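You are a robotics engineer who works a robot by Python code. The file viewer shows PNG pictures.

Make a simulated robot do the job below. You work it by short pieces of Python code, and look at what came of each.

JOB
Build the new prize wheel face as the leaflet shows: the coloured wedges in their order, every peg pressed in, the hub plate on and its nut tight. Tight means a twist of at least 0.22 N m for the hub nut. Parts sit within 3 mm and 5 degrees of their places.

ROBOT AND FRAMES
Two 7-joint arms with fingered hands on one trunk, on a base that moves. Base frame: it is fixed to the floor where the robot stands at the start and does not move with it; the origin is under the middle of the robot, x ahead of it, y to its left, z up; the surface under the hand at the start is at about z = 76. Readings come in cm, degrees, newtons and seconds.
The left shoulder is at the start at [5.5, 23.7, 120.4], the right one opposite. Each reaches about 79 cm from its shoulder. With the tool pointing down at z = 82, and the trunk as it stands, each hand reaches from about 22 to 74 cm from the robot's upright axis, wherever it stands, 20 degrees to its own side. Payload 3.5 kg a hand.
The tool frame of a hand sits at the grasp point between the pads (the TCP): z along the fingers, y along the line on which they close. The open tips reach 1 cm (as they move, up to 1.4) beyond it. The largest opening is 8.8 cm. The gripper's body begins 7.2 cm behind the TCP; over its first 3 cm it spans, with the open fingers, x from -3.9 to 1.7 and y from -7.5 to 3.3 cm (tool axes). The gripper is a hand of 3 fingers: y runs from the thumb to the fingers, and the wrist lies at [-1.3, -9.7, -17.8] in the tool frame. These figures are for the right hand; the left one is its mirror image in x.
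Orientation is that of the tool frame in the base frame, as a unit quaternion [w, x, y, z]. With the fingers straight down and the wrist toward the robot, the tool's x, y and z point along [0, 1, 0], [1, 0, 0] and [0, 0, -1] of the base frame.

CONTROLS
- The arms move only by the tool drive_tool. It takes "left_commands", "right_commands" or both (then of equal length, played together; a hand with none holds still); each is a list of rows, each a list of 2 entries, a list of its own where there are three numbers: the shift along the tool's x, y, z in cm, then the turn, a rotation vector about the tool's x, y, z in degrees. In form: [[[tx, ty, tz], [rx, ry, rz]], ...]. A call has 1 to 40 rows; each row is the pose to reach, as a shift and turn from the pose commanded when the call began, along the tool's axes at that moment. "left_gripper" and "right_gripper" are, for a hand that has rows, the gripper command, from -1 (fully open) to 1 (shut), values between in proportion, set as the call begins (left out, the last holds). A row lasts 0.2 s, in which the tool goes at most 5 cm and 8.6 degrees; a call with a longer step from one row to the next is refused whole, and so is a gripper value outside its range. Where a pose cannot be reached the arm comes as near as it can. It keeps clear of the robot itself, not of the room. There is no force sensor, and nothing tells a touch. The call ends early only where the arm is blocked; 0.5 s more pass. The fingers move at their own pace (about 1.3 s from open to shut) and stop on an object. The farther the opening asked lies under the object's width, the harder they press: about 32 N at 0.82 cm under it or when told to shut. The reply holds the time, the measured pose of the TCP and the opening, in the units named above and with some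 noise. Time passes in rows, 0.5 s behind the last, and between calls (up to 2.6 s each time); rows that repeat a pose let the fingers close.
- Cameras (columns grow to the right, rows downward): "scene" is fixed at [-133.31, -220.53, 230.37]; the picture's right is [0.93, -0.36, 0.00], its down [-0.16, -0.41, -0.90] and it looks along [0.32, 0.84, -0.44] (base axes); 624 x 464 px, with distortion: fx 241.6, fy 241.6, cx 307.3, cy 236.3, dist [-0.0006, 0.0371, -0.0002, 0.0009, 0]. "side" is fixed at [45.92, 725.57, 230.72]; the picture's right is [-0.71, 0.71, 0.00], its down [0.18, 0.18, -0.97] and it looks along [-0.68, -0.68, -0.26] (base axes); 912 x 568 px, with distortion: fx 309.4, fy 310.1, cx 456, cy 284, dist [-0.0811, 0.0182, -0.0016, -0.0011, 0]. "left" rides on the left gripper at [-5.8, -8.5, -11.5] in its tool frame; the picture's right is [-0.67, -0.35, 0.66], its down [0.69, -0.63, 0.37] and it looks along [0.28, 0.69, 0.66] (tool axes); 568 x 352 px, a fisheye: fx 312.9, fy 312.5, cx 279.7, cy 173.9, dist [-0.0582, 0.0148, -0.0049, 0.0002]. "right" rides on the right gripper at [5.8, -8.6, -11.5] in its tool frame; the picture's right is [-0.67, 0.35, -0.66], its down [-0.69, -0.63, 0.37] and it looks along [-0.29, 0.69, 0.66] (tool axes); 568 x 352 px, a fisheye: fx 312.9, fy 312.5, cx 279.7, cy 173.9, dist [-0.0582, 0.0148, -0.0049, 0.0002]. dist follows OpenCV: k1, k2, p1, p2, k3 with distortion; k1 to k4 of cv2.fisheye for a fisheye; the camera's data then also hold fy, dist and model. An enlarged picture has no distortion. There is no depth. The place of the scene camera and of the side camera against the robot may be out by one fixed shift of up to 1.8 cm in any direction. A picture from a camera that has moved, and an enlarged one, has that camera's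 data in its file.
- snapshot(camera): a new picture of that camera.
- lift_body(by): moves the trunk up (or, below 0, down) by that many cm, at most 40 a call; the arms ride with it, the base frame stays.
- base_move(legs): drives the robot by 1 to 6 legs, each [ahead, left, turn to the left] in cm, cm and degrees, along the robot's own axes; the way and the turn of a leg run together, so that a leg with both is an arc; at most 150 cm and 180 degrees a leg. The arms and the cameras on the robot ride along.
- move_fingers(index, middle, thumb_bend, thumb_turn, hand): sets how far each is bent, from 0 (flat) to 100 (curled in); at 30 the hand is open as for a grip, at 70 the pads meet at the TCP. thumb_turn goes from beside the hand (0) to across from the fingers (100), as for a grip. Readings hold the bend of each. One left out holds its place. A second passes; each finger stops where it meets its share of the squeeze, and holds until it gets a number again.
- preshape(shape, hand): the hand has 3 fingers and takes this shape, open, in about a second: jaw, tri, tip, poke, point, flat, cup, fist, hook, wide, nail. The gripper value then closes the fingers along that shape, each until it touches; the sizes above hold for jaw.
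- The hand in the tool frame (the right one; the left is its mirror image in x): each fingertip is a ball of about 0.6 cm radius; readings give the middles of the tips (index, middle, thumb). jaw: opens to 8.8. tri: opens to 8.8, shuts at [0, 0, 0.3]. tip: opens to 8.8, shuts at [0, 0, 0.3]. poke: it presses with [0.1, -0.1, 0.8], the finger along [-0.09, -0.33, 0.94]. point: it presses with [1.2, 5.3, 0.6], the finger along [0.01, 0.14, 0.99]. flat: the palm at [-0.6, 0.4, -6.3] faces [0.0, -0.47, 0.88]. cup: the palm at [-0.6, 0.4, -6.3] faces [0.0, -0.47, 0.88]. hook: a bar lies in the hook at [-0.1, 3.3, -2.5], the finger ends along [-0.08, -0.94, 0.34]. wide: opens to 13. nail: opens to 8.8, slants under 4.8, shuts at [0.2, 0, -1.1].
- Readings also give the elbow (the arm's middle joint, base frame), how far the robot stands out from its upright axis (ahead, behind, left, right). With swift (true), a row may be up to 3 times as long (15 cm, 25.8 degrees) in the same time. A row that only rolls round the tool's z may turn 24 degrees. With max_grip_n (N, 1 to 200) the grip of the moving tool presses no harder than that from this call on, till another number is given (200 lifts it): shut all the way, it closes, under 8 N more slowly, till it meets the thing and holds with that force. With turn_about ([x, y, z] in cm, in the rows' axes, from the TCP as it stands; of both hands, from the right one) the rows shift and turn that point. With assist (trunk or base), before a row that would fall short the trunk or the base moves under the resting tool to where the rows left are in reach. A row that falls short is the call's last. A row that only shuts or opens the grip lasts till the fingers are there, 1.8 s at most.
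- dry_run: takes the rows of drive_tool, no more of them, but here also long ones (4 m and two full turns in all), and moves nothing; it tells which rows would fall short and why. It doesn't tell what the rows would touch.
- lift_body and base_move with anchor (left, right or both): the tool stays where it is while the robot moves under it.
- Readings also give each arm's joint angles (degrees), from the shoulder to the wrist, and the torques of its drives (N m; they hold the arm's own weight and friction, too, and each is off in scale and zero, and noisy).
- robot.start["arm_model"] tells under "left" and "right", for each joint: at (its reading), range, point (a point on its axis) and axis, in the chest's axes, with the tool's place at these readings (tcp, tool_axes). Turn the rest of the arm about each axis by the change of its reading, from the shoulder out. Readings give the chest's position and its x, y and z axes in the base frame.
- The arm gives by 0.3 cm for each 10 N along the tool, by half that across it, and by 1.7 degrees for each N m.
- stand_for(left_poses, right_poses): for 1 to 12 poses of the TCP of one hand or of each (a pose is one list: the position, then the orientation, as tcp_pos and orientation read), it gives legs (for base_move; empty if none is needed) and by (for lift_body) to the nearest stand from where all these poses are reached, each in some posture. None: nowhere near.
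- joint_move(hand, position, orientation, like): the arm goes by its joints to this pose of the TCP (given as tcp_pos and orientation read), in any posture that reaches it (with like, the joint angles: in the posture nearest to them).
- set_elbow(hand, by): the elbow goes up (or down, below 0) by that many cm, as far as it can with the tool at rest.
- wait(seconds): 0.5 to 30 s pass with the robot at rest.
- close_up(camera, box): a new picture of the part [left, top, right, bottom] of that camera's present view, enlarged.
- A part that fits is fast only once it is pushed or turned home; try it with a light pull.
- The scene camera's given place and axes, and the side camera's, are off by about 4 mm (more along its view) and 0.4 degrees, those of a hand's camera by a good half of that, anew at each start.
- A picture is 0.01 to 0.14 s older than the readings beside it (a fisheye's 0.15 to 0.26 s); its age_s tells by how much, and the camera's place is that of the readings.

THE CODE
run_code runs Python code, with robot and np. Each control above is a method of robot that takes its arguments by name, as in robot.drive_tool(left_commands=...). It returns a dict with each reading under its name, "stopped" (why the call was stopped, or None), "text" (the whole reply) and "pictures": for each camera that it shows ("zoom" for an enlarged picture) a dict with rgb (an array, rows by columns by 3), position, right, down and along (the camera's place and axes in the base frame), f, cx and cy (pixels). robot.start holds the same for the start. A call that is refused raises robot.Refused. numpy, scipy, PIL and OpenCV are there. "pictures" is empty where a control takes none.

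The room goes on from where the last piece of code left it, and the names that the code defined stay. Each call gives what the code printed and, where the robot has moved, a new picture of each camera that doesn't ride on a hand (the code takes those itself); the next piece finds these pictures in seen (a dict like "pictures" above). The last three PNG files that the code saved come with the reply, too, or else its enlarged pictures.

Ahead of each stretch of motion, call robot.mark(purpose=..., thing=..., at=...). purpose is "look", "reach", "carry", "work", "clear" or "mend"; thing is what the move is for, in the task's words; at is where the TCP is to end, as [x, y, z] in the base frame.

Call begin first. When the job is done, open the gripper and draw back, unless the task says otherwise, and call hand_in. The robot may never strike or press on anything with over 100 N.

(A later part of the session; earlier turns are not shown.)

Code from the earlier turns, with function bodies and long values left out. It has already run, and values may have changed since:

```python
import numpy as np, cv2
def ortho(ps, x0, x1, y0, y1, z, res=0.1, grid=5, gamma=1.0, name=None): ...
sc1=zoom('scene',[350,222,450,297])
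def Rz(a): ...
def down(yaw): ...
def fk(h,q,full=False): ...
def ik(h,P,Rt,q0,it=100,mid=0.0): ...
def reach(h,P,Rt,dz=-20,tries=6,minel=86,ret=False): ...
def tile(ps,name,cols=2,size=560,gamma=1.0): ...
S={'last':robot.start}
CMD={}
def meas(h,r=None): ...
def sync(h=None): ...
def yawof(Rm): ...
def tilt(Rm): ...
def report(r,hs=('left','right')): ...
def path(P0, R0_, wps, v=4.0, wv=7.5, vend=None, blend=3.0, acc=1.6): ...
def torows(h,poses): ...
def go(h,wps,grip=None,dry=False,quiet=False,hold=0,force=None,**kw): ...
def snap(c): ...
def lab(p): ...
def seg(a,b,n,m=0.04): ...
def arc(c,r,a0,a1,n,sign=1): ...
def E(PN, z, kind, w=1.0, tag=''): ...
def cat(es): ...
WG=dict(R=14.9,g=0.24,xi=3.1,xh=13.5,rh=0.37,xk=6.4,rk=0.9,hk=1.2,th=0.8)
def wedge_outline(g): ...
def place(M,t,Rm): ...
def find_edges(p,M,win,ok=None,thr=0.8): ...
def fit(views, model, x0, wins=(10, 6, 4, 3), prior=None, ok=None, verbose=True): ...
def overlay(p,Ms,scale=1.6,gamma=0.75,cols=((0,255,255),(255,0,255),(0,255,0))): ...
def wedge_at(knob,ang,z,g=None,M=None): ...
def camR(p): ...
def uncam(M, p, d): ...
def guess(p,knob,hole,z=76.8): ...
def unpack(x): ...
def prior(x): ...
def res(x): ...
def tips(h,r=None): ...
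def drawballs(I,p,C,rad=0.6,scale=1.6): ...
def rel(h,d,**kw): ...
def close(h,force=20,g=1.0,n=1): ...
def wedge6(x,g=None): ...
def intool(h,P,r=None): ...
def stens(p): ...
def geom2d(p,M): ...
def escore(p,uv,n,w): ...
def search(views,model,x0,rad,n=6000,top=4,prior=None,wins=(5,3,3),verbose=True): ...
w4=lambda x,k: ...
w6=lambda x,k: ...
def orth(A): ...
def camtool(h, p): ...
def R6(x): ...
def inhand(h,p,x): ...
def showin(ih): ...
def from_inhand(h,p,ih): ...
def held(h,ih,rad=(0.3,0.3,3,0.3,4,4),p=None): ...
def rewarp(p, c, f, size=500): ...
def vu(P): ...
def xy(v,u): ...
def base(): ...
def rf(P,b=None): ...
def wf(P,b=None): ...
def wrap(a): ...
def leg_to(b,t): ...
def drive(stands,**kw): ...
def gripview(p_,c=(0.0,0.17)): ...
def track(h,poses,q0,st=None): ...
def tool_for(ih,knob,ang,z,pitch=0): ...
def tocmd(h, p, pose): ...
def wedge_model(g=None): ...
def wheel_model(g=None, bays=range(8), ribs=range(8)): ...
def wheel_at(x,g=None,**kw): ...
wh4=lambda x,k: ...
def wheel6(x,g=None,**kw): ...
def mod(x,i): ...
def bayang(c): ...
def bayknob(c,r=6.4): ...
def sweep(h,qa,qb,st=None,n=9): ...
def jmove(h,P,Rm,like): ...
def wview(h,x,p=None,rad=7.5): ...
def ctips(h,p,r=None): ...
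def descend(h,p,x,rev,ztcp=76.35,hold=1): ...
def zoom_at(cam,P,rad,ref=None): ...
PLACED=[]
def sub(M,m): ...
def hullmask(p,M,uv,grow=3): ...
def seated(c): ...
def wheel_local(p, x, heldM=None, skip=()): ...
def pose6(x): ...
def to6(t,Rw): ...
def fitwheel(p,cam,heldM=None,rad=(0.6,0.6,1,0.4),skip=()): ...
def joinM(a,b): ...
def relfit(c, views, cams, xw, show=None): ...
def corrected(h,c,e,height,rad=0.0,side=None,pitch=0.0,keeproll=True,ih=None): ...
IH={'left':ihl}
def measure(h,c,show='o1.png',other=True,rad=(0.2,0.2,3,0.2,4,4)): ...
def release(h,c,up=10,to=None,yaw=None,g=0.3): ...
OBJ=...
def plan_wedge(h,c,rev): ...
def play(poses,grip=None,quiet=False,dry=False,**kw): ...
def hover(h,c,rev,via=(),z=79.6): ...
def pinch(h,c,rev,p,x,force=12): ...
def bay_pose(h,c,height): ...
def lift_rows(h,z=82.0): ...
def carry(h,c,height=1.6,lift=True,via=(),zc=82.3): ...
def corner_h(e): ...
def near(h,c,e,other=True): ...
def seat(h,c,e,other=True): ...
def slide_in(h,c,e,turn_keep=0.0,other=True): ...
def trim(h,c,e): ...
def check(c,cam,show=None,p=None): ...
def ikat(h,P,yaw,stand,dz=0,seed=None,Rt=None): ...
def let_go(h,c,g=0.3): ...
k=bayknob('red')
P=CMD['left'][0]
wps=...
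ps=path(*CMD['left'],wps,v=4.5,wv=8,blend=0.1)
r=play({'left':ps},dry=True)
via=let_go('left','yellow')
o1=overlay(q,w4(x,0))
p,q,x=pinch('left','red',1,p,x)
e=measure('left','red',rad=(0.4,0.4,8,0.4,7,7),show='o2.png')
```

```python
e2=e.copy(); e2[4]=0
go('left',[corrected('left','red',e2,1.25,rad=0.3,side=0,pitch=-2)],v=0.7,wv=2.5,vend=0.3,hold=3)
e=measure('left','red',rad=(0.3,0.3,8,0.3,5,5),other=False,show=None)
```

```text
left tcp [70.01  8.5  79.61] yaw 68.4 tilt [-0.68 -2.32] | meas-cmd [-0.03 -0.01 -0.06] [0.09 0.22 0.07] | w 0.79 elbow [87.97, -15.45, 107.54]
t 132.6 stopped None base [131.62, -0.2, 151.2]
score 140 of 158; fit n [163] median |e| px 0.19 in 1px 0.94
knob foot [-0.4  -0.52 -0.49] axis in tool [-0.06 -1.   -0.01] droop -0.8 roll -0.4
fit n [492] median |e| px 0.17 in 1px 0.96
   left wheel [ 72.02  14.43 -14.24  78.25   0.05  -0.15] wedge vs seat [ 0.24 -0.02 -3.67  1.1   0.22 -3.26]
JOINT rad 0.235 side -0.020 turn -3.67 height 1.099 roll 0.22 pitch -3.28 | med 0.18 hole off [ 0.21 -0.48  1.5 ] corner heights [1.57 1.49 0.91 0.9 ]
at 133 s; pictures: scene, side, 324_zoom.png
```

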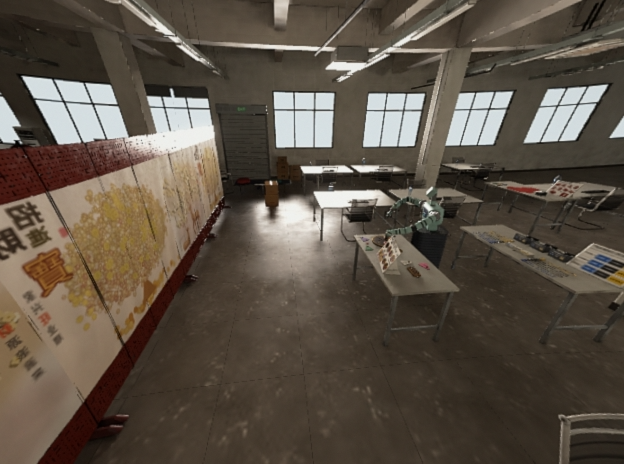

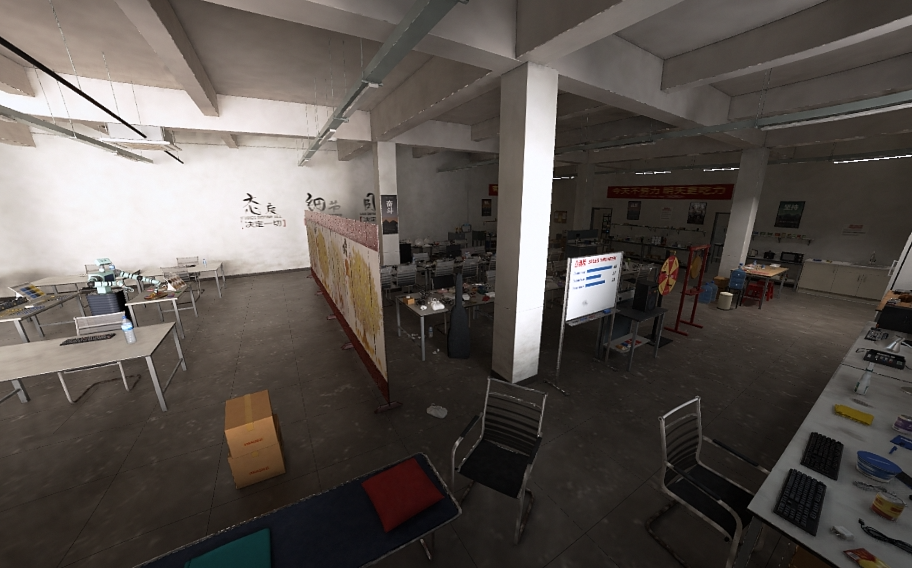

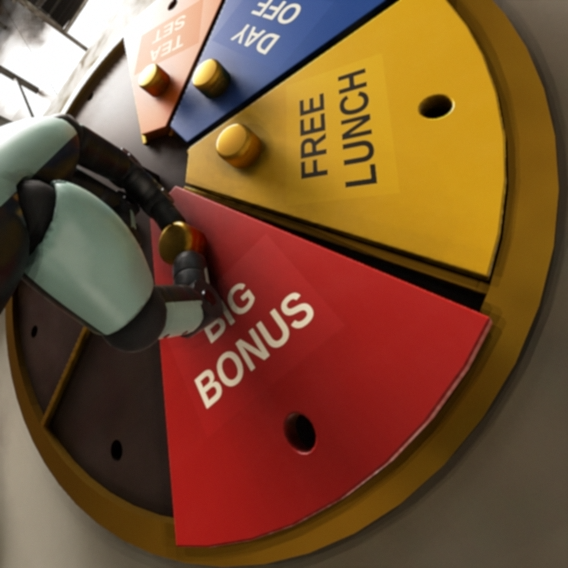

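```python
e=slide_in('left','red',e,turn_keep=-0.8,other=False)
```

```text
left tcp [69.95  8.65 78.59] yaw 71.2 tilt [0.3  1.11] | meas-cmd [-0.15 -0.1   0.09] [0.03 0.1  0.02] | w 0.79 elbow [88.46, -14.95, 106.15]
t 135.7 stopped None base [131.63, -0.2, 151.2]
score 136 of 158; fit n [161] median |e| px 0.15 in 1px 0.91
knob foot [-0.36 -0.55 -0.49] axis in tool [-0.08 -1.   -0.02] droop -1.2 roll 0.4
fit n [424] median |e| px 0.17 in 1px 0.94
   left wheel [ 72.05  14.36 -14.26  78.11  -0.05  -0.05] wedge vs seat [ 0.09 -0.1  -0.21  0.   -0.18  0.08]
JOINT rad 0.087 side -0.102 turn -0.21 height -0.001 roll -0.19 pitch 0.08 | med 0.17 hole off [ 0.09 -0.13 -0.01] corner heights [-0.03  0.01  0.    0.01]
at 136 s; pictures: scene, side, o1.png
```

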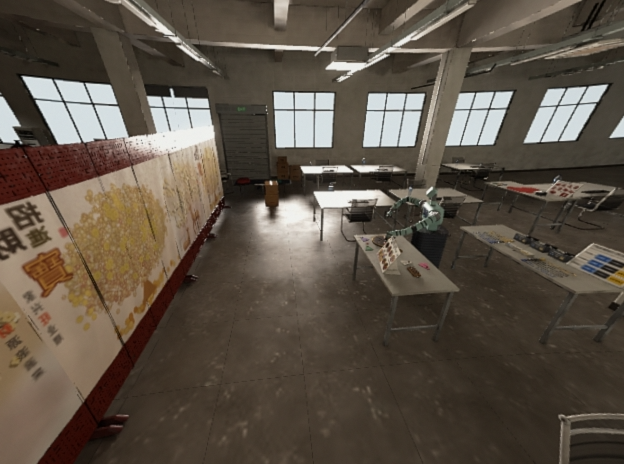

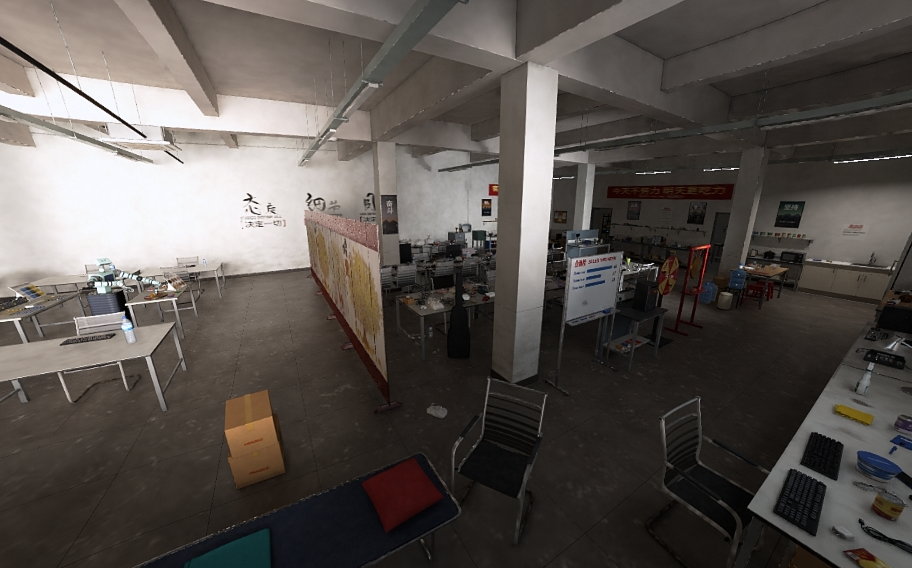

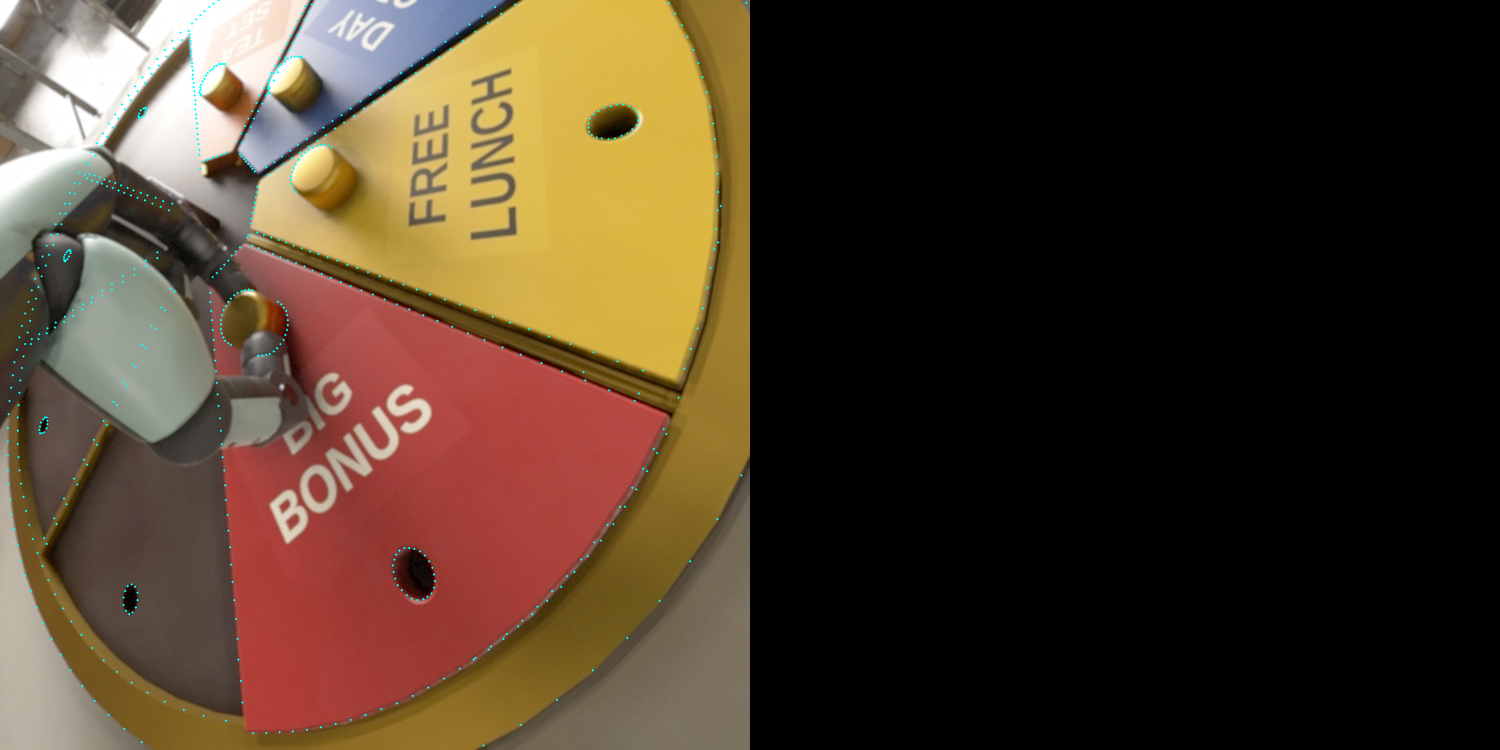

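```python
trim('left','red',e)
robot.mark(purpose='clear',thing='red wedge',at=[74,-3,88])
r=release('left','red wedge',to=[76,-6,88],yaw=115); PLACED.append('red')
robot.mark(purpose='reach',thing='white wedge',at=[66.5,-38.5,76.35])
r=robot.lift_body(by=-12,anchor='both'); S['last']=r; report(r); print(r['chest position'],r['chest axes'],r['left_joint angles'],r['right_joint angles']); sync()
r=drive([(125.5,35,166)]); report(r)
check('red','right','o2.png')
x=OBJ['white']; k=bayknob('white')
wps=[([x[0]+3,x[1],85],down(x[2])),([x[0],x[1],76.3],None),([x[0],x[1],82],None),([k[0],k[1],82],down(bayang('white'))),([k[0],k[1],78.4],None)]
ps=path(*CMD['left'],wps,v=4.5,wv=8,blend=0.1); r=play({'left':ps},dry=True)
for o in track('left',ps,S['last']['left_joint angles'])[::3]: print(o)
ortho([sc1],40,90,-75,-20,76.8,res=0.08,name='o1.png')
```

```text
left tcp [75.91 -6.06 87.98] yaw 115.0 tilt [0.09 0.14] | meas-cmd [-0.09 -0.06 -0.02] [ 0.14 -0.09 -0.04] | w 3.1 elbow [92.25, -38.21, 117.93]
t 139.9 stopped None base [131.62, -0.2, 151.2]
left tcp [75.94 -6.12 87.95] yaw 115.0 tilt [0. 0.] | meas-cmd [-0.06 -0.12 -0.05] [ 0.   -0.   -0.04] | w 3.1 elbow [92.75, -39.44, 114.63]
right tcp [100.22  45.1   96.12] yaw -179.2 tilt [-0.08  0.08] | meas-cmd [-0.21 -0.21  0.12] [0.08 0.08 0.  ] | w 3.31 elbow [137.77, 54.55, 113.06]
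t 142.4 stopped None base [131.63, -0.2, 151.2]
[127.54, 1.61, 107.04] [[-0.8501, 0.469, -0.2397], [-0.483, -0.8756, -0.0002], [-0.21, 0.1156, 0.9708]] [58.5, 106.7, -55.3, 125.1, 107.3, -40.0, 11.2] [76.3, 94.3, -51.1, 124.3, 106.0, -66.4, 43.7]
legs [[2.69, -3.04, 14.8]]
at v,u [125.49  34.76] heading 165.7 stopped None t 144.0
left tcp [ 77.75 -16.04  88.01] yaw 129.4 tilt [0.22 0.08] | meas-cmd [0. 0. 0.] [0. 0. 0.] | w 3.1 elbow [102.4, -43.91, 114.36]
right tcp [88.44 39.67 96.05] yaw -164.6 tilt [ 0. -0.] | meas-cmd [0. 0. 0.] [0. 0. 0.] | w 3.31 elbow [122.75, 58.18, 112.71]
t 144.0 stopped None base [130.17, 3.37, 165.7]
fit n [410] median |e| px 0.21 in 1px 0.98
score 136 of 146; fit n [158] median |e| px 0.13 in 1px 0.93
red rad,side,turn,height,roll,pitch [-0.1   0.02 -0.43  0.06 -0.16  0.17]
23 rows: every row is in reach
(array([ 58., 107., -56., 123., 108., -40.,  12.]), 0.0, array([103., -44., 114.]))
(array([ 53., 113., -61., 110., 115., -31.,   4.]), 0.01, array([105., -45., 116.]))
(array([ 50., 106., -65.,  92., 118., -28.,   1.]), 0.01, array([103., -45., 113.]))
(array([ 54., 102., -66.,  89., 112., -31.,   9.]), 0.01, array([101., -44., 112.]))
(array([ 64.,  92., -65., 106.,  72., -55.,  75.]), 0.0, array([ 97., -42., 109.]))
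(array([ 74.,  71., -67., 107.,  73., -89., 111.]), 0.01, array([ 90., -35., 105.]))
(array([  85.,   46.,  -72.,   91.,   82., -112.,  137.]), 0.01, array([ 85., -22., 103.]))
(array([  90.,   26.,  -74.,   69.,   84., -115.,  145.]), 0.0, array([ 85., -12., 102.]))
at 144 s; pictures: scene, side, o2.png, o1.png
```

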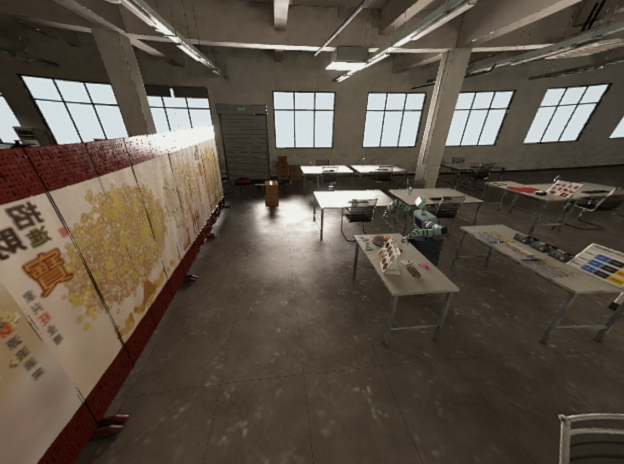

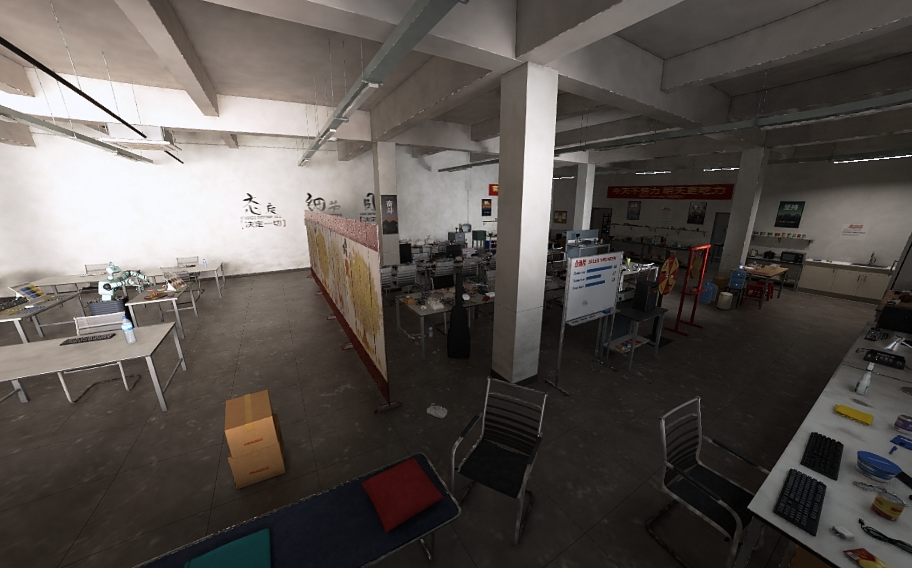

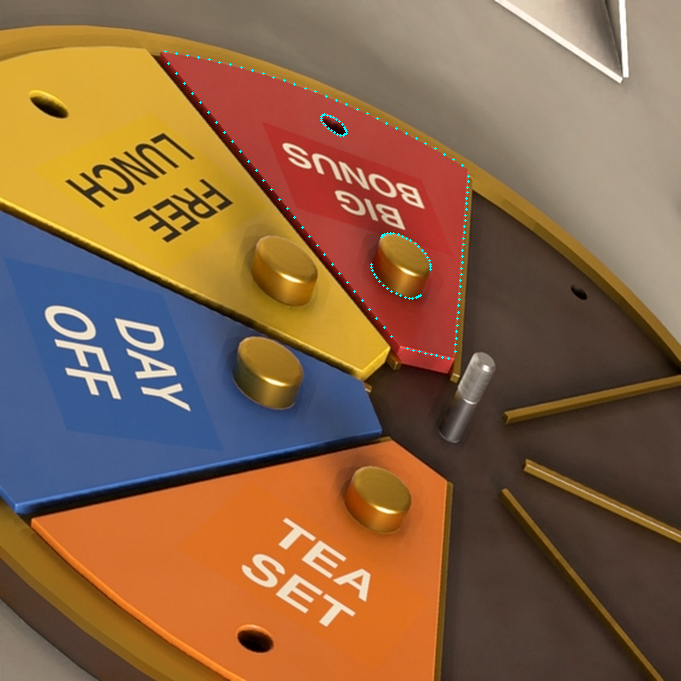

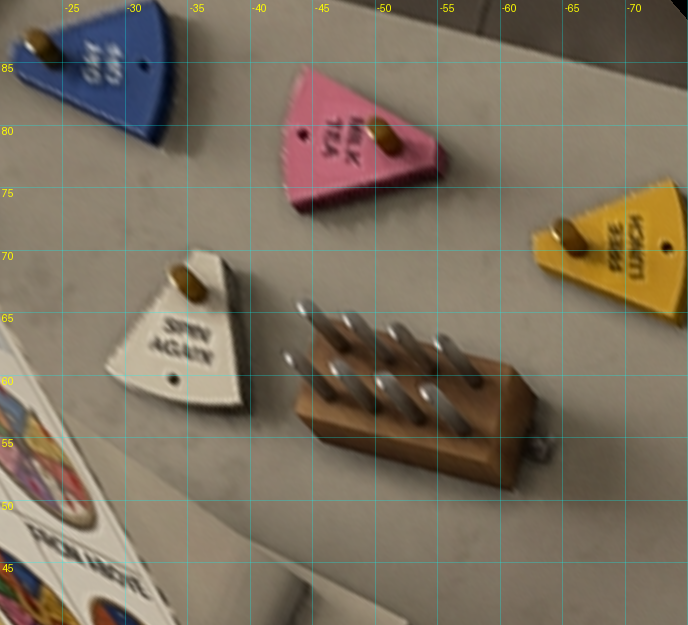

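```python
OBJ['white']=[66.75,-38.8,166,77.0]; OBJ['pink']=[78.6,-54.3,82.6,77.0]
p,q,x=hover('left','white',0); o1=overlay(q,w4(x,0))
o1.save('o1.png')
assert abs(x[3]-77.0)<0.35 and np.hypot(x[0]-66.75,x[1]+38.8)<1.0
p,q,x=pinch('left','white',0,p,x)
tile([o1,overlay(q,w4(x,0)),gripview(q,(0.05,0.17))],'o1.png',size=500,cols=3)
```

```text
left tcp [ 66.28 -39.06  79.39] yaw 166.0 tilt [-0.05  0.25] | meas-cmd [ 0.04 -0.06 -0.21] [0.25 0.05 0.03] | w 2.92 elbow [101.11, -44.11, 110.6]
t 146.7 stopped None base [130.18, 3.37, 165.7]
[46.1, 100.0, -61.5, 83.8, 119.8, -28.3, -2.8]
score 144 of 176; fit n [176] median |e| px 0.25 in 1px 0.85
[ 66.53 -38.78 165.1   76.82]
left tcp [ 66.17 -38.99  76.53] yaw 165.1 tilt [-0.02 -0.16] | meas-cmd [0.   0.06 0.09] [ 0.14  0.07 -0.07] | w 2.92 elbow [100.67, -44.07, 108.92]
t 147.6 stopped None base [130.18, 3.36, 165.7]
left tcp [ 66.15 -38.97  76.56] yaw 165.2 tilt [-0.09 -0.07] | meas-cmd [-0.02  0.08  0.12] [0.23 0.14 0.  ] | w 1.3 elbow [100.67, -44.07, 108.92]
t 148.5 stopped None base [130.18, 3.36, 165.7]
[[-0.19, 1.09, -1.02], [0.7, -0.37, -3.95], [-0.18, -1.66, -1.13]]
score 121 of 176; fit n [150] median |e| px 0.29 in 1px 0.91
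[ 66.41 -38.68 165.3   77.01]
knob foot [-0.29 -0.3  -0.56] axis in tool [0. 1. 0.] droop 0.1 roll 0.0
at 149 s; pictures: scene, side, o1.png
```

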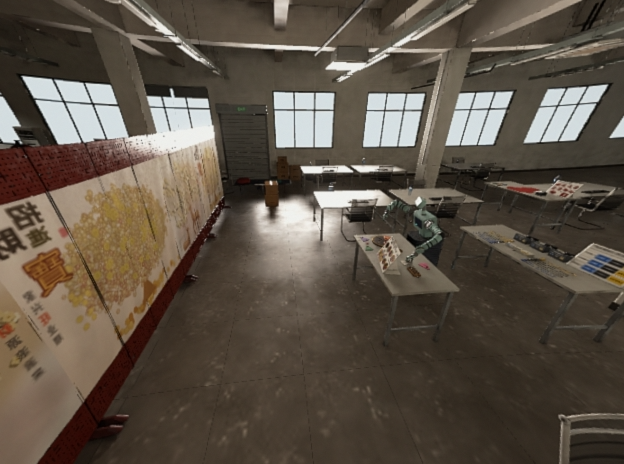

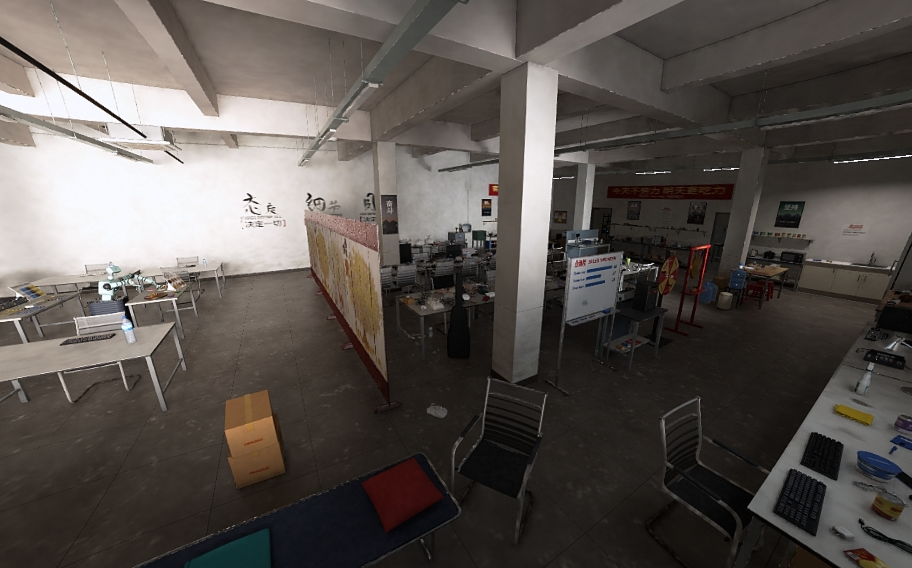

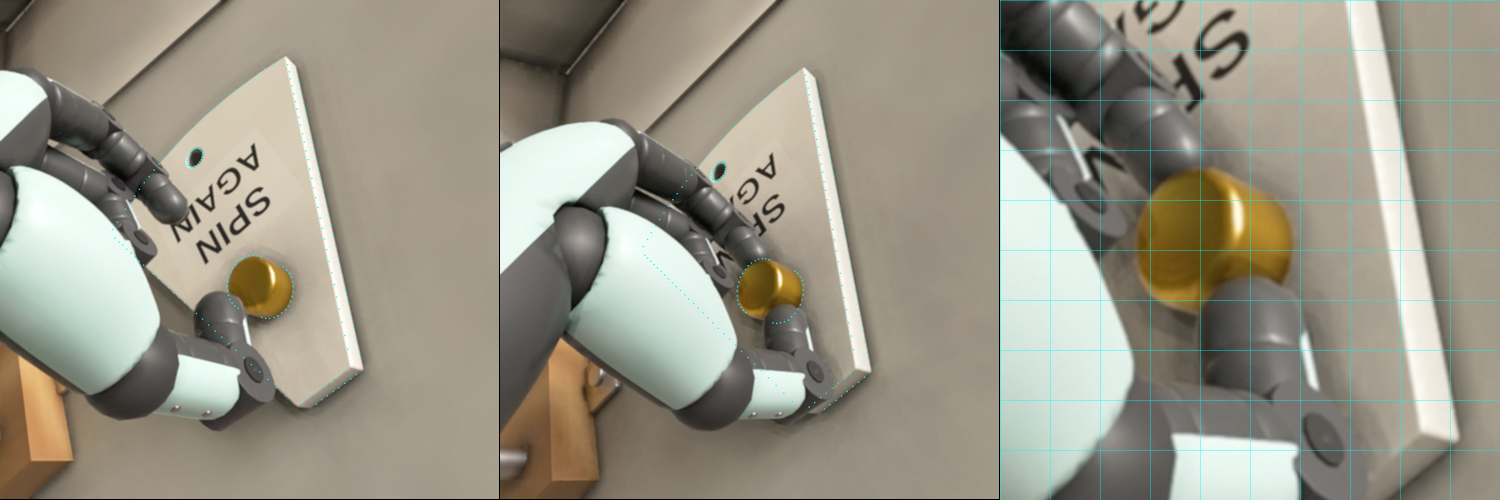

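```python
carry('left','white',via=[([72,-20,82.5],down(180))],zc=82.5)
e=measure('left','white',rad=(0.4,0.4,8,0.4,7,7))
```

```text
left tcp [66.04 10.71 79.91] yaw -149.9 tilt [-0.16 -0.04] | meas-cmd [-0.15  0.05  0.05] [ 0.05  0.07 -0.21] | w 1.09 elbow [84.78, -12.42, 101.18]
t 155.7 stopped None base [130.18, 3.36, 165.7]
[87.8, 28.6, -71.9, 73.3, 82.6, -117.6, 146.1]
score 131 of 176; fit n [161] median |e| px 0.53 in 1px 0.88
knob foot [-0.28 -0.34 -0.53] axis in tool [-0.    1.    0.07] droop 4.0 roll 4.3
score 157 of 200; fit n [194] median |e| px 0.22 in 1px 0.98
fit n [100] median |e| px 0.28 in 1px 0.99
   left wheel [ 71.72  14.77 -14.36  78.09   0.01   0.  ] wedge vs seat [ 0.22  0.23 -0.68  1.43 -4.36  3.84]
fit n [348] median |e| px 0.29 in 1px 0.97
   right wheel [ 71.47  14.31 -14.5   77.88  -0.05   0.13] wedge vs seat [ 0.26  0.23 -0.61  1.44 -4.24  4.  ]
JOINT rad 0.212 side 0.217 turn -0.58 height 1.463 roll -4.27 pitch 4.02 | med 0.30 hole off [0.19 0.13 0.97] corner heights [0.53 1.36 1.63 1.78]
at 156 s; pictures: scene, side, o1.png
```

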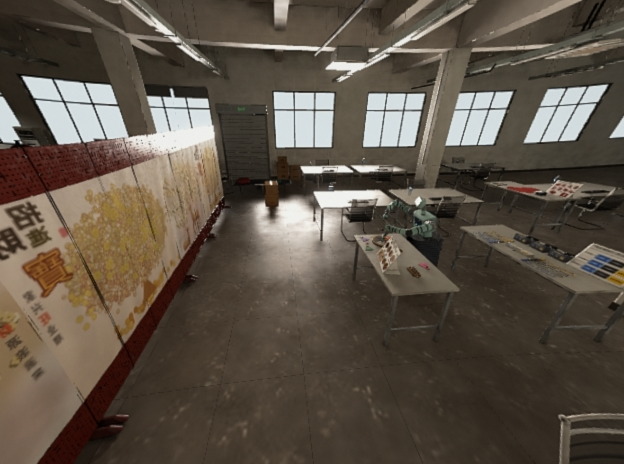

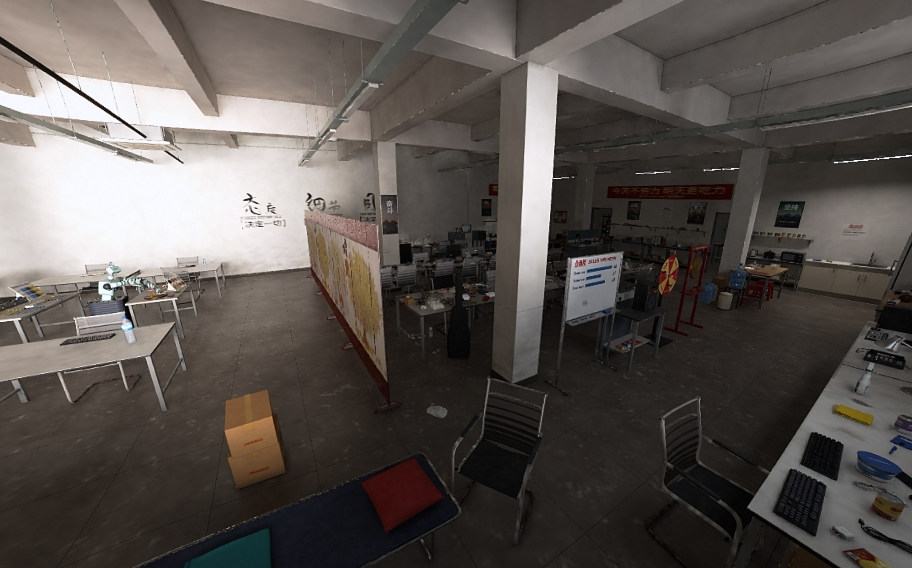

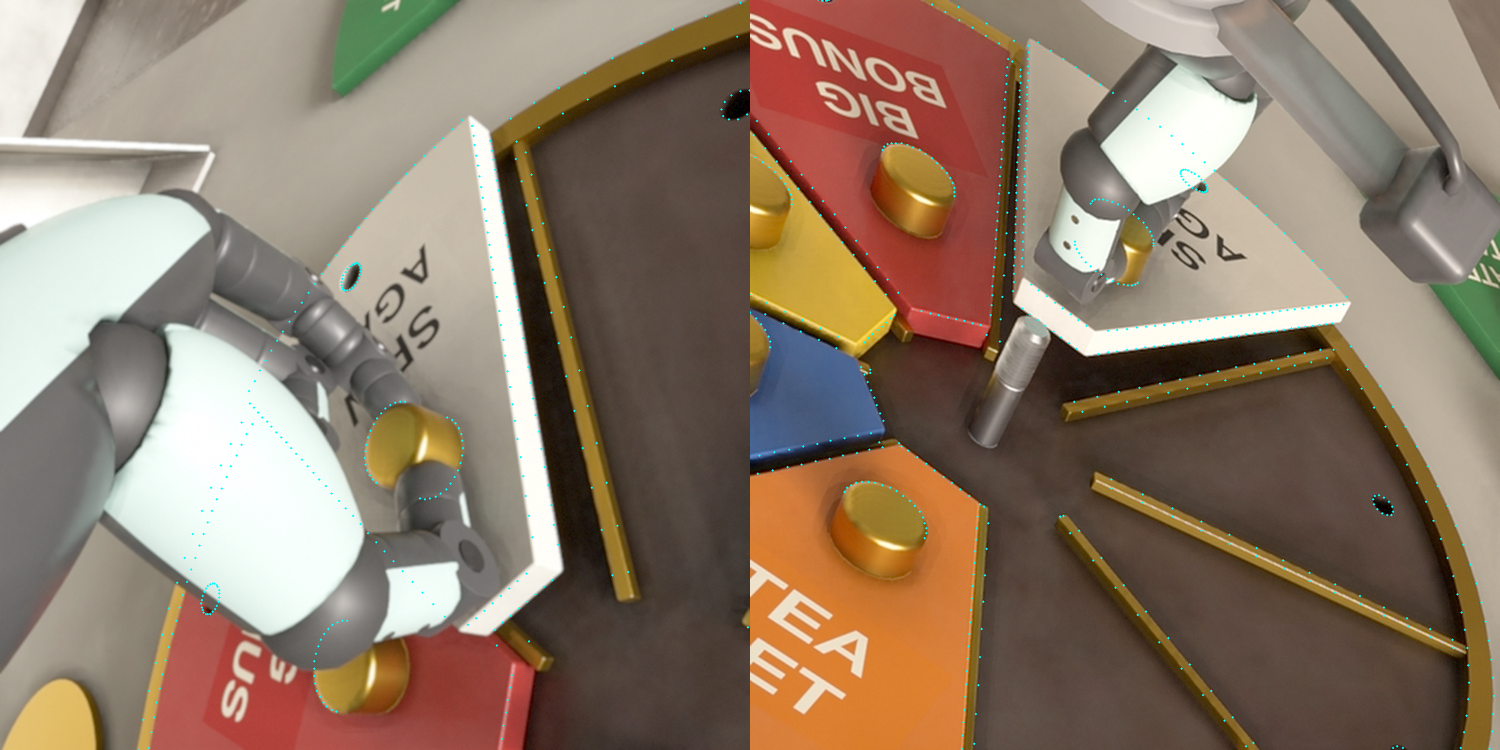

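```python
e=slide_in('left','white',e,turn_keep=0)
```

```text
left tcp [66.18 11.04 78.44] yaw -149.2 tilt [-3.19 -2.14] | meas-cmd [-0.06  0.1   0.11] [-0.13 -0.08 -0.12] | w 1.12 elbow [85.29, -11.6, 100.53]
t 159.0 stopped None base [130.18, 3.37, 165.7]
score 125 of 176; fit n [151] median |e| px 0.21 in 1px 0.74
knob foot [-0.17 -0.21 -0.38] axis in tool [-0.01  1.    0.06] droop 3.3 roll 0.5
score 138 of 200; fit n [175] median |e| px 0.71 in 1px 0.67
fit n [116] median |e| px 0.27 in 1px 0.96
   left wheel [ 71.79  14.83 -14.37  78.15  -0.02   0.05] wedge vs seat [ 0.17  0.15 -0.35 -0.18 -0.45 -0.61]
fit n [315] median |e| px 0.25 in 1px 0.96
   right wheel [ 71.54  14.37 -14.37  77.95  -0.09   0.05] wedge vs seat [ 0.61  0.18  1.11 -0.36  3.62 -0.71]
JOINT rad 0.097 side 0.080 turn 0.26 height -0.042 roll 0.14 pitch -0.03 | med 0.29 hole off [ 0.1   0.11 -0.04] corner heights [-0.02 -0.05 -0.04 -0.05]
at 159 s; pictures: scene, side, o1.png
```

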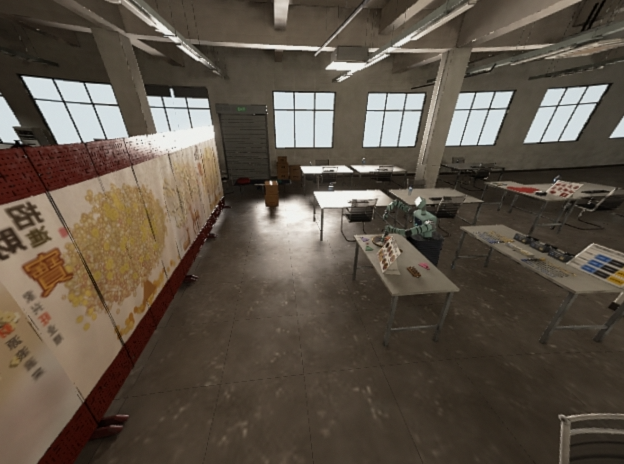

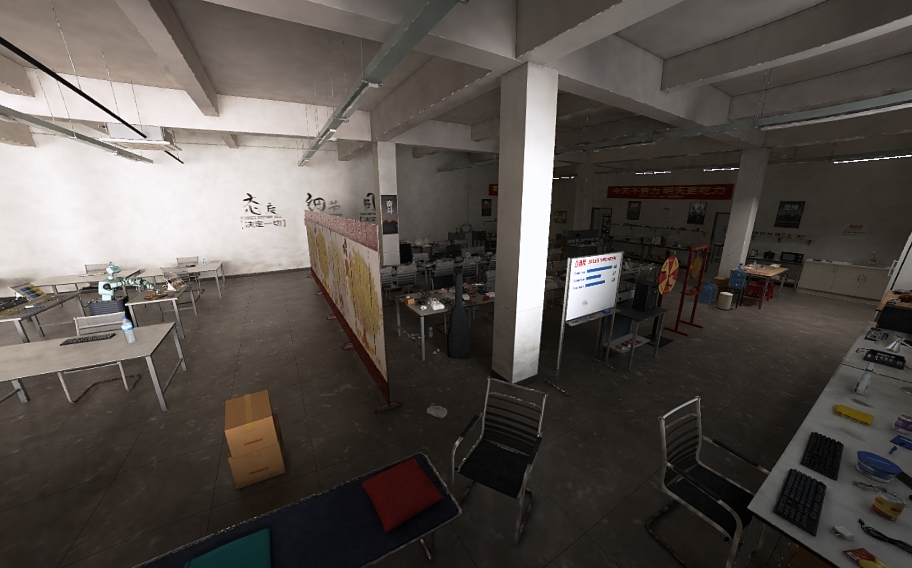

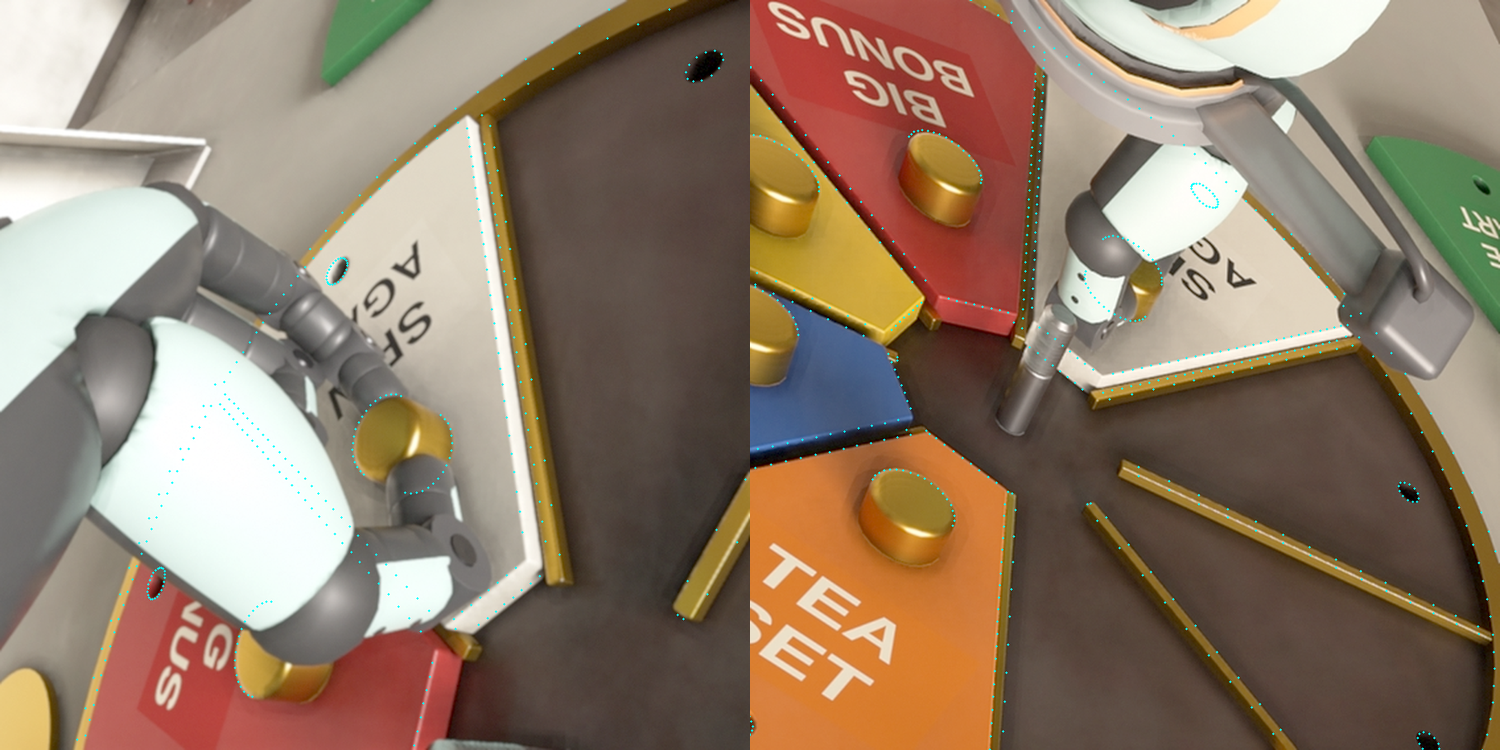

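```python
Cr12=Rz(-base()[2])@np.array(S['last']['chest axes']).T; C12=rf(S['last']['chest position'])+[0.3,0,-0.4]; print(C12)
def ikat(h,P,yaw,stand,seed=None,Rt=None):
    b=np.r_[xy(stand[0],stand[1]),stand[2]]; Pr=rf(P,b); Rr=Rz(-b[2])@(down(yaw) if Rt is None else Rt); best=None
    for q0 in ([seed] if seed is not None else [[75,50,-60,90,80,-80,80],[55,90,-55,100,110,-50,0]]):
        q,e=ik(h,Cr12.T@(Pr-C12),Cr12.T@Rr,q0,it=40)
        if best is None or e<best[1]: best=(q,e)
        if e<0.1: break
    return best[0].round(0),round(best[1],1),Pr.round(0)
x=OBJ['pink']
for u0 in(5,12,20,28):
    print(u0,ikat('left',[x[0],x[1],76.4],x[2],(125.5,u0,166)),ikat('left',np.r_[bayknob('pink'),78.4],bayang('pink'),(125.5,u0,166)))
```

```text
[  4.9   -0.02 106.54]
5 (array([  -1.,   64.,   13.,  109.,  131., -101.,  -41.]), 0.0, array([36., 39., 76.])) (array([102.,   7., -91.,  56.,  69., -33.,  57.]), 11.5, array([ 64., -31.,  78.]))
12 (array([ -5.,  74.,  12.,  96., 141., -96., -58.]), 0.0, array([36., 46., 76.])) (array([102.,  -6., -90.,  28.,  97., -40.,  28.]), 3.3, array([ 64., -24.,  78.]))
20 (array([  -0.,   77.,    9.,   77.,  149., -107.,  -67.]), 0.0, array([36., 54., 76.])) (array([ 92.,   0., -61.,  35.,  79., -57.,  22.]), 0.0, array([ 64., -16.,  78.]))
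28 (array([  17.,   82.,  -12.,   50.,  161., -117.,  -81.]), 0.0, array([36., 62., 76.])) (array([ 85.,  18., -62.,  60.,  78., -61.,  30.]), 0.0, array([64., -8., 78.]))
at 159 s; pictures: none, as the robot has not moved
```

```python
WFOOT=[0.8]
def wedge_model(g=None):
    g=g or WG; A,B,a,b=wedge_outline(g); an=np.degrees(np.arctan2(A[1],A[0]))
    out=[seg(b,B,30),arc((0,0),g['R'],-an+1,an-1,30),seg(A,a,30),seg(a,b,8,0.12)]
    es=[E(o,0,'top',1,'out') for o in out]+[E(o,-g['th'],'foot',WFOOT[0] if i<3 else 0.8,'foot') for i,o in enumerate(out)]
    es+=[E(arc((g['xh'],0),g['rh'],0,360,24,-1),0,'top',1,'hole'),E(arc((g['xk'],0),g['rk'],0,360,36),g['hk'],'sil',0.8,'knob'),E(arc((g['xk'],0),0.9,0,360,36),0.02,'foot',0.5,'kfoot')]
    return cat(es)
def measure_seated(h,c,other=True,show='o1.png'):
    WFOOT[0]=0.0
    try: return measure(h,c,other=other,rad=(0.3,0.3,5,0.3,5,5),show=show)
    finally: WFOOT[0]=0.8
def slide_in(h,c,e,turn_keep=0.0,other=True):
    e=np.array(e); e2=e.copy(); e2[2]-=turn_keep; e2[4]=0
    C=lambda hg,rad,pit:corrected(h,c,e2,hg,rad=rad,pitch=pit,side=0)
    a=C(min(e[3],1.0),0.45,-3.0); b=C(0.3,0.45,-3.0); d=C(0.27,-0.06,-3.0); f=C(-0.1,-0.06,0.3)
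    ps=path(*CMD[h],[a],v=0.6,wv=2.5,vend=0.5)+path(*a,[b],v=0.35,vend=0.3)+path(*b,[d],v=0.18,vend=0.18)+[d]+path(*d,[f],v=0.3,wv=1.2,vend=0.3); ps+=[ps[-1]]*3
    play({h:ps}); return measure_seated(h,c,other)
e=measure_seated('left','white',show=None)
trim('left','white',e)
r=release('left','white wedge',to=[80,-12,88],yaw=150); PLACED.append('white')
check('white','right','o2.png')
robot.mark(purpose='reach',thing='pink wedge',at=[78.6,-54.3,76.35])
r=drive([(125.3,22.5,166)])
k=bayknob('pink')
wps=[([x[0],x[1],85],down(x[2])),([x[0],x[1],76.3],None),([x[0],x[1],82],None),([k[0],k[1],84],down(bayang('pink'))),([k[0],k[1],78.4],None)]
ps=path(*CMD['left'],wps,v=4.8,wv=8.3,blend=0.1); r=play({'left':ps},dry=True)
for o in track('left',ps,S['last']['left_joint angles'])[::3]: print(o)
```

```text
score 102 of 152; fit n [141] median |e| px 0.12 in 1px 0.84
knob foot [-0.19 -0.23 -0.4 ] axis in tool [-0.01  1.    0.06] droop 3.4 roll 0.5
score 95 of 152; fit n [177] median |e| px 0.05 in 1px 0.92
fit n [110] median |e| px 0.28 in 1px 0.95
   left wheel [ 71.79  14.83 -14.38  78.15  -0.01   0.06] wedge vs seat [ 0.15  0.13 -0.31 -0.15 -0.45 -0.51]
fit n [324] median |e| px 0.25 in 1px 0.94
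   right wheel [ 71.57  14.4  -14.39  77.98  -0.09   0.06] wedge vs seat [ 0.58  0.1  -0.2  -0.39 -0.91 -0.13]
JOINT rad 0.094 side 0.059 turn -0.01 height -0.044 roll -0.50 pitch 0.08 | med 0.26 hole off [ 0.09  0.06 -0.05] corner heights [-0.1  -0.01 -0.05 -0.03]
left tcp [ 80.09 -12.07  88.05] yaw 150.0 tilt [-0.41  0.03] | meas-cmd [ 0.09 -0.07  0.05] [0.03 0.41 0.  ] | w 3.23 elbow [100.32, -43.06, 112.95]
t 164.8 stopped None base [130.18, 3.36, 165.7]
fit n [410] median |e| px 0.23 in 1px 0.98
score 134 of 145; fit n [158] median |e| px 0.12 in 1px 0.95
white rad,side,turn,height,roll,pitch [ 0.43  0.09 -0.1  -0.27 -0.11 -0.09]
legs [[0.17, 12.25, 0.3]]
at v,u [125.16  22.  ] heading 165.8 stopped None t 166.5
31 rows: every row is in reach
(array([ 61., 103., -54., 136.,  80., -53.,  61.]), 0.01, array([ 98., -56., 113.]))
(array([ 59., 118., -67., 124., 133., -32., -28.]), 0.01, array([104., -57., 118.]))
(array([ 112.,  119., -123.,  100.,  162.,  -68.,  -69.]), 0.0, array([105., -58., 114.]))
(array([ 116.,  116., -134.,   89.,  162.,  -78.,  -89.]), 3.25, array([104., -58., 114.]))
(array([ 117.,  115., -134.,   92.,  162.,  -75.,  -86.]), 2.62, array([104., -58., 114.]))
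(array([ 108.,  105., -124.,  103.,  162.,  -57.,  -76.]), 0.02, array([ 98., -56., 115.]))
(array([ 115.,   89., -125.,  112.,  146.,  -33.,  -52.]), 0.01, array([ 92., -51., 116.]))
(array([ 125.,   62., -132.,  108.,  139.,  -13.,  -30.]), 0.0, array([ 85., -38., 120.]))
(array([ 129.,   34., -134.,   91.,  148.,   -8.,  -14.]), 0.01, array([ 84., -24., 121.]))
(array([ 125.,   10., -133.,   56.,  160.,  -24.,    0.]), 0.0, array([ 87., -12., 115.]))
(array([ 115.,    1., -134.,   40.,  160.,  -27.,    0.]), 0.0, array([ 88., -10., 108.]))
at 167 s; pictures: scene, side, o2.png
```

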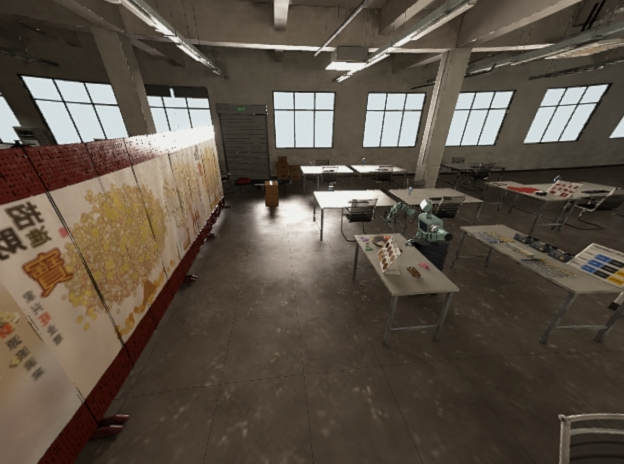

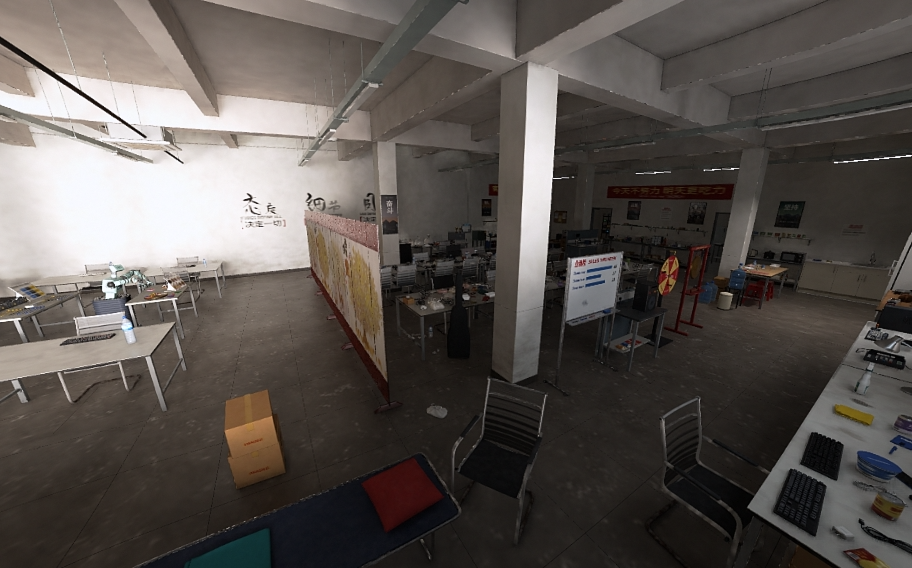

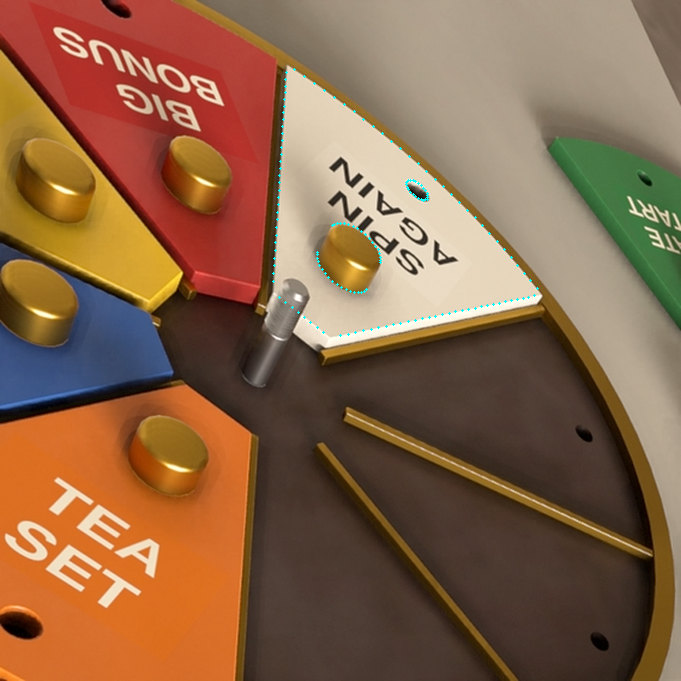

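```python
def iknow(h,P,Rt,seed):
    st=S['last']; C=np.array(st['chest position'])+Rz(base()[2])@[0.3,0,-0.4]; Rc=np.array(st['chest axes']).T
    q,e=ik(h,Rc.T@(np.asarray(P,float)-C),Rc.T@Rt,seed,it=60); return q,e,Rc@fk(h,q,True)[2][3]+C
x=OBJ['pink']; tp=np.array([x[0]+0.3,x[1]+0.4,86])
for seed in([15,80,-10,90,140,-90,-55],[0,70,10,90,140,-100,-60],[30,90,-30,90,150,-80,-60]):
    qq,e,el=iknow('left',tp,down(x[2]),seed); print(qq,e,el)
qq,e,el=iknow('left',tp,down(x[2]),[15,80,-10,90,140,-90,-55])
print(S['last']['left_joint angles']); sweep('left',S['last']['left_joint angles'],qq)
wps=[([x[0],x[1],76.3],None),([x[0],x[1],82],None),([k[0],k[1],84],down(bayang('pink'))),([k[0],k[1],78.4],None)]
for o in track('left',path(tp,down(x[2]),wps,v=4.8,wv=8.3,blend=0.1),qq)[::2]: print(o)
```

```text
[  -4.3    81.46   24.34   77.88  160.92 -123.81  -52.2 ] 0.010737954015275945 [104.78 -59.18 101.99]
[  -3.84   80.95   24.65   77.92  160.78 -124.64  -51.42] 0.011132400535781928 [104.75 -59.14 101.74]
[  -5.98   83.27   23.34   77.79  161.51 -120.97  -54.89] 0.01969357797843895 [104.85 -59.3  102.89]
[61.6, 100.7, -53.8, 138.0, 77.2, -58.5, 70.7]
0.00 tcp [ 77. -25.  88.] cam [ 88. -24.  99.] wrist [ 85. -31. 105.] elbow [ 97. -56. 112.]
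0.12 tcp [ 75. -29.  87.] cam [ 85. -27.  98.] wrist [ 82. -32. 106.] elbow [ 97. -56. 111.]
0.25 tcp [ 74. -32.  86.] cam [ 83. -30.  98.] wrist [ 79. -34. 106.] elbow [ 97. -56. 109.]
0.38 tcp [ 74. -36.  86.] cam [ 82. -34.  99.] wrist [ 77. -37. 106.] elbow [ 98. -57. 108.]
0.50 tcp [ 74. -39.  85.] cam [ 81. -39.  99.] wrist [ 75. -41. 106.] elbow [ 98. -57. 106.]
0.62 tcp [ 75. -43.  85.] cam [ 81. -44. 100.] wrist [ 74. -46. 105.] elbow [100. -58. 105.]
0.75 tcp [ 76. -47.  85.] cam [ 81. -50. 100.] wrist [ 73. -51. 105.] elbow [101. -58. 104.]
0.88 tcp [ 78. -50.  85.] cam [ 82. -57.  99.] wrist [ 74. -57. 104.] elbow [103. -59. 103.]
1.00 tcp [ 79. -54.  86.] cam [ 84. -64.  97.] wrist [ 77. -64. 104.] elbow [105. -60. 102.]
(array([  -1.,   80.,   21.,   77.,  158., -123.,  -54.]), 0.0, array([105., -59., 101.]))
(array([   6.,   70.,   15.,   71.,  147., -121.,  -61.]), 0.01, array([104., -58.,  96.]))
(array([   2.,   76.,   18.,   82.,  151., -117.,  -51.]), 0.0, array([105., -59.,  99.]))
(array([   7.,   73.,   13.,   96.,  141., -103.,  -39.]), 0.01, array([103., -58.,  97.]))
(array([ 18.,  71.,   2., 106., 129., -93., -25.]), 0.0, array([100., -56.,  96.]))
(array([ 33.,  65., -12., 111., 116., -87.,  -8.]), 0.0, array([ 95., -52.,  94.]))
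(array([ 47.,  56., -25., 110., 103., -86.,   8.]), 0.0, array([ 90., -47.,  93.]))
(array([ 59.,  44., -34., 103.,  92., -87.,  21.]), 0.0, array([ 86., -39.,  92.]))
(array([ 69.,  31., -40.,  90.,  82., -86.,  29.]), 0.0, array([ 84., -31.,  93.]))
(array([ 79.,  16., -43.,  70.,  74., -82.,  31.]), 0.01, array([ 84., -22.,  95.]))
(array([ 88.,   3., -44.,  45.,  69., -71.,  25.]), 0.02, array([ 87., -14.,  98.]))
(array([ 85.,   1., -45.,  40.,  66., -64.,  21.]), 0.0, array([ 88., -13.,  97.]))
at 167 s; pictures: none, as the robot has not moved
```

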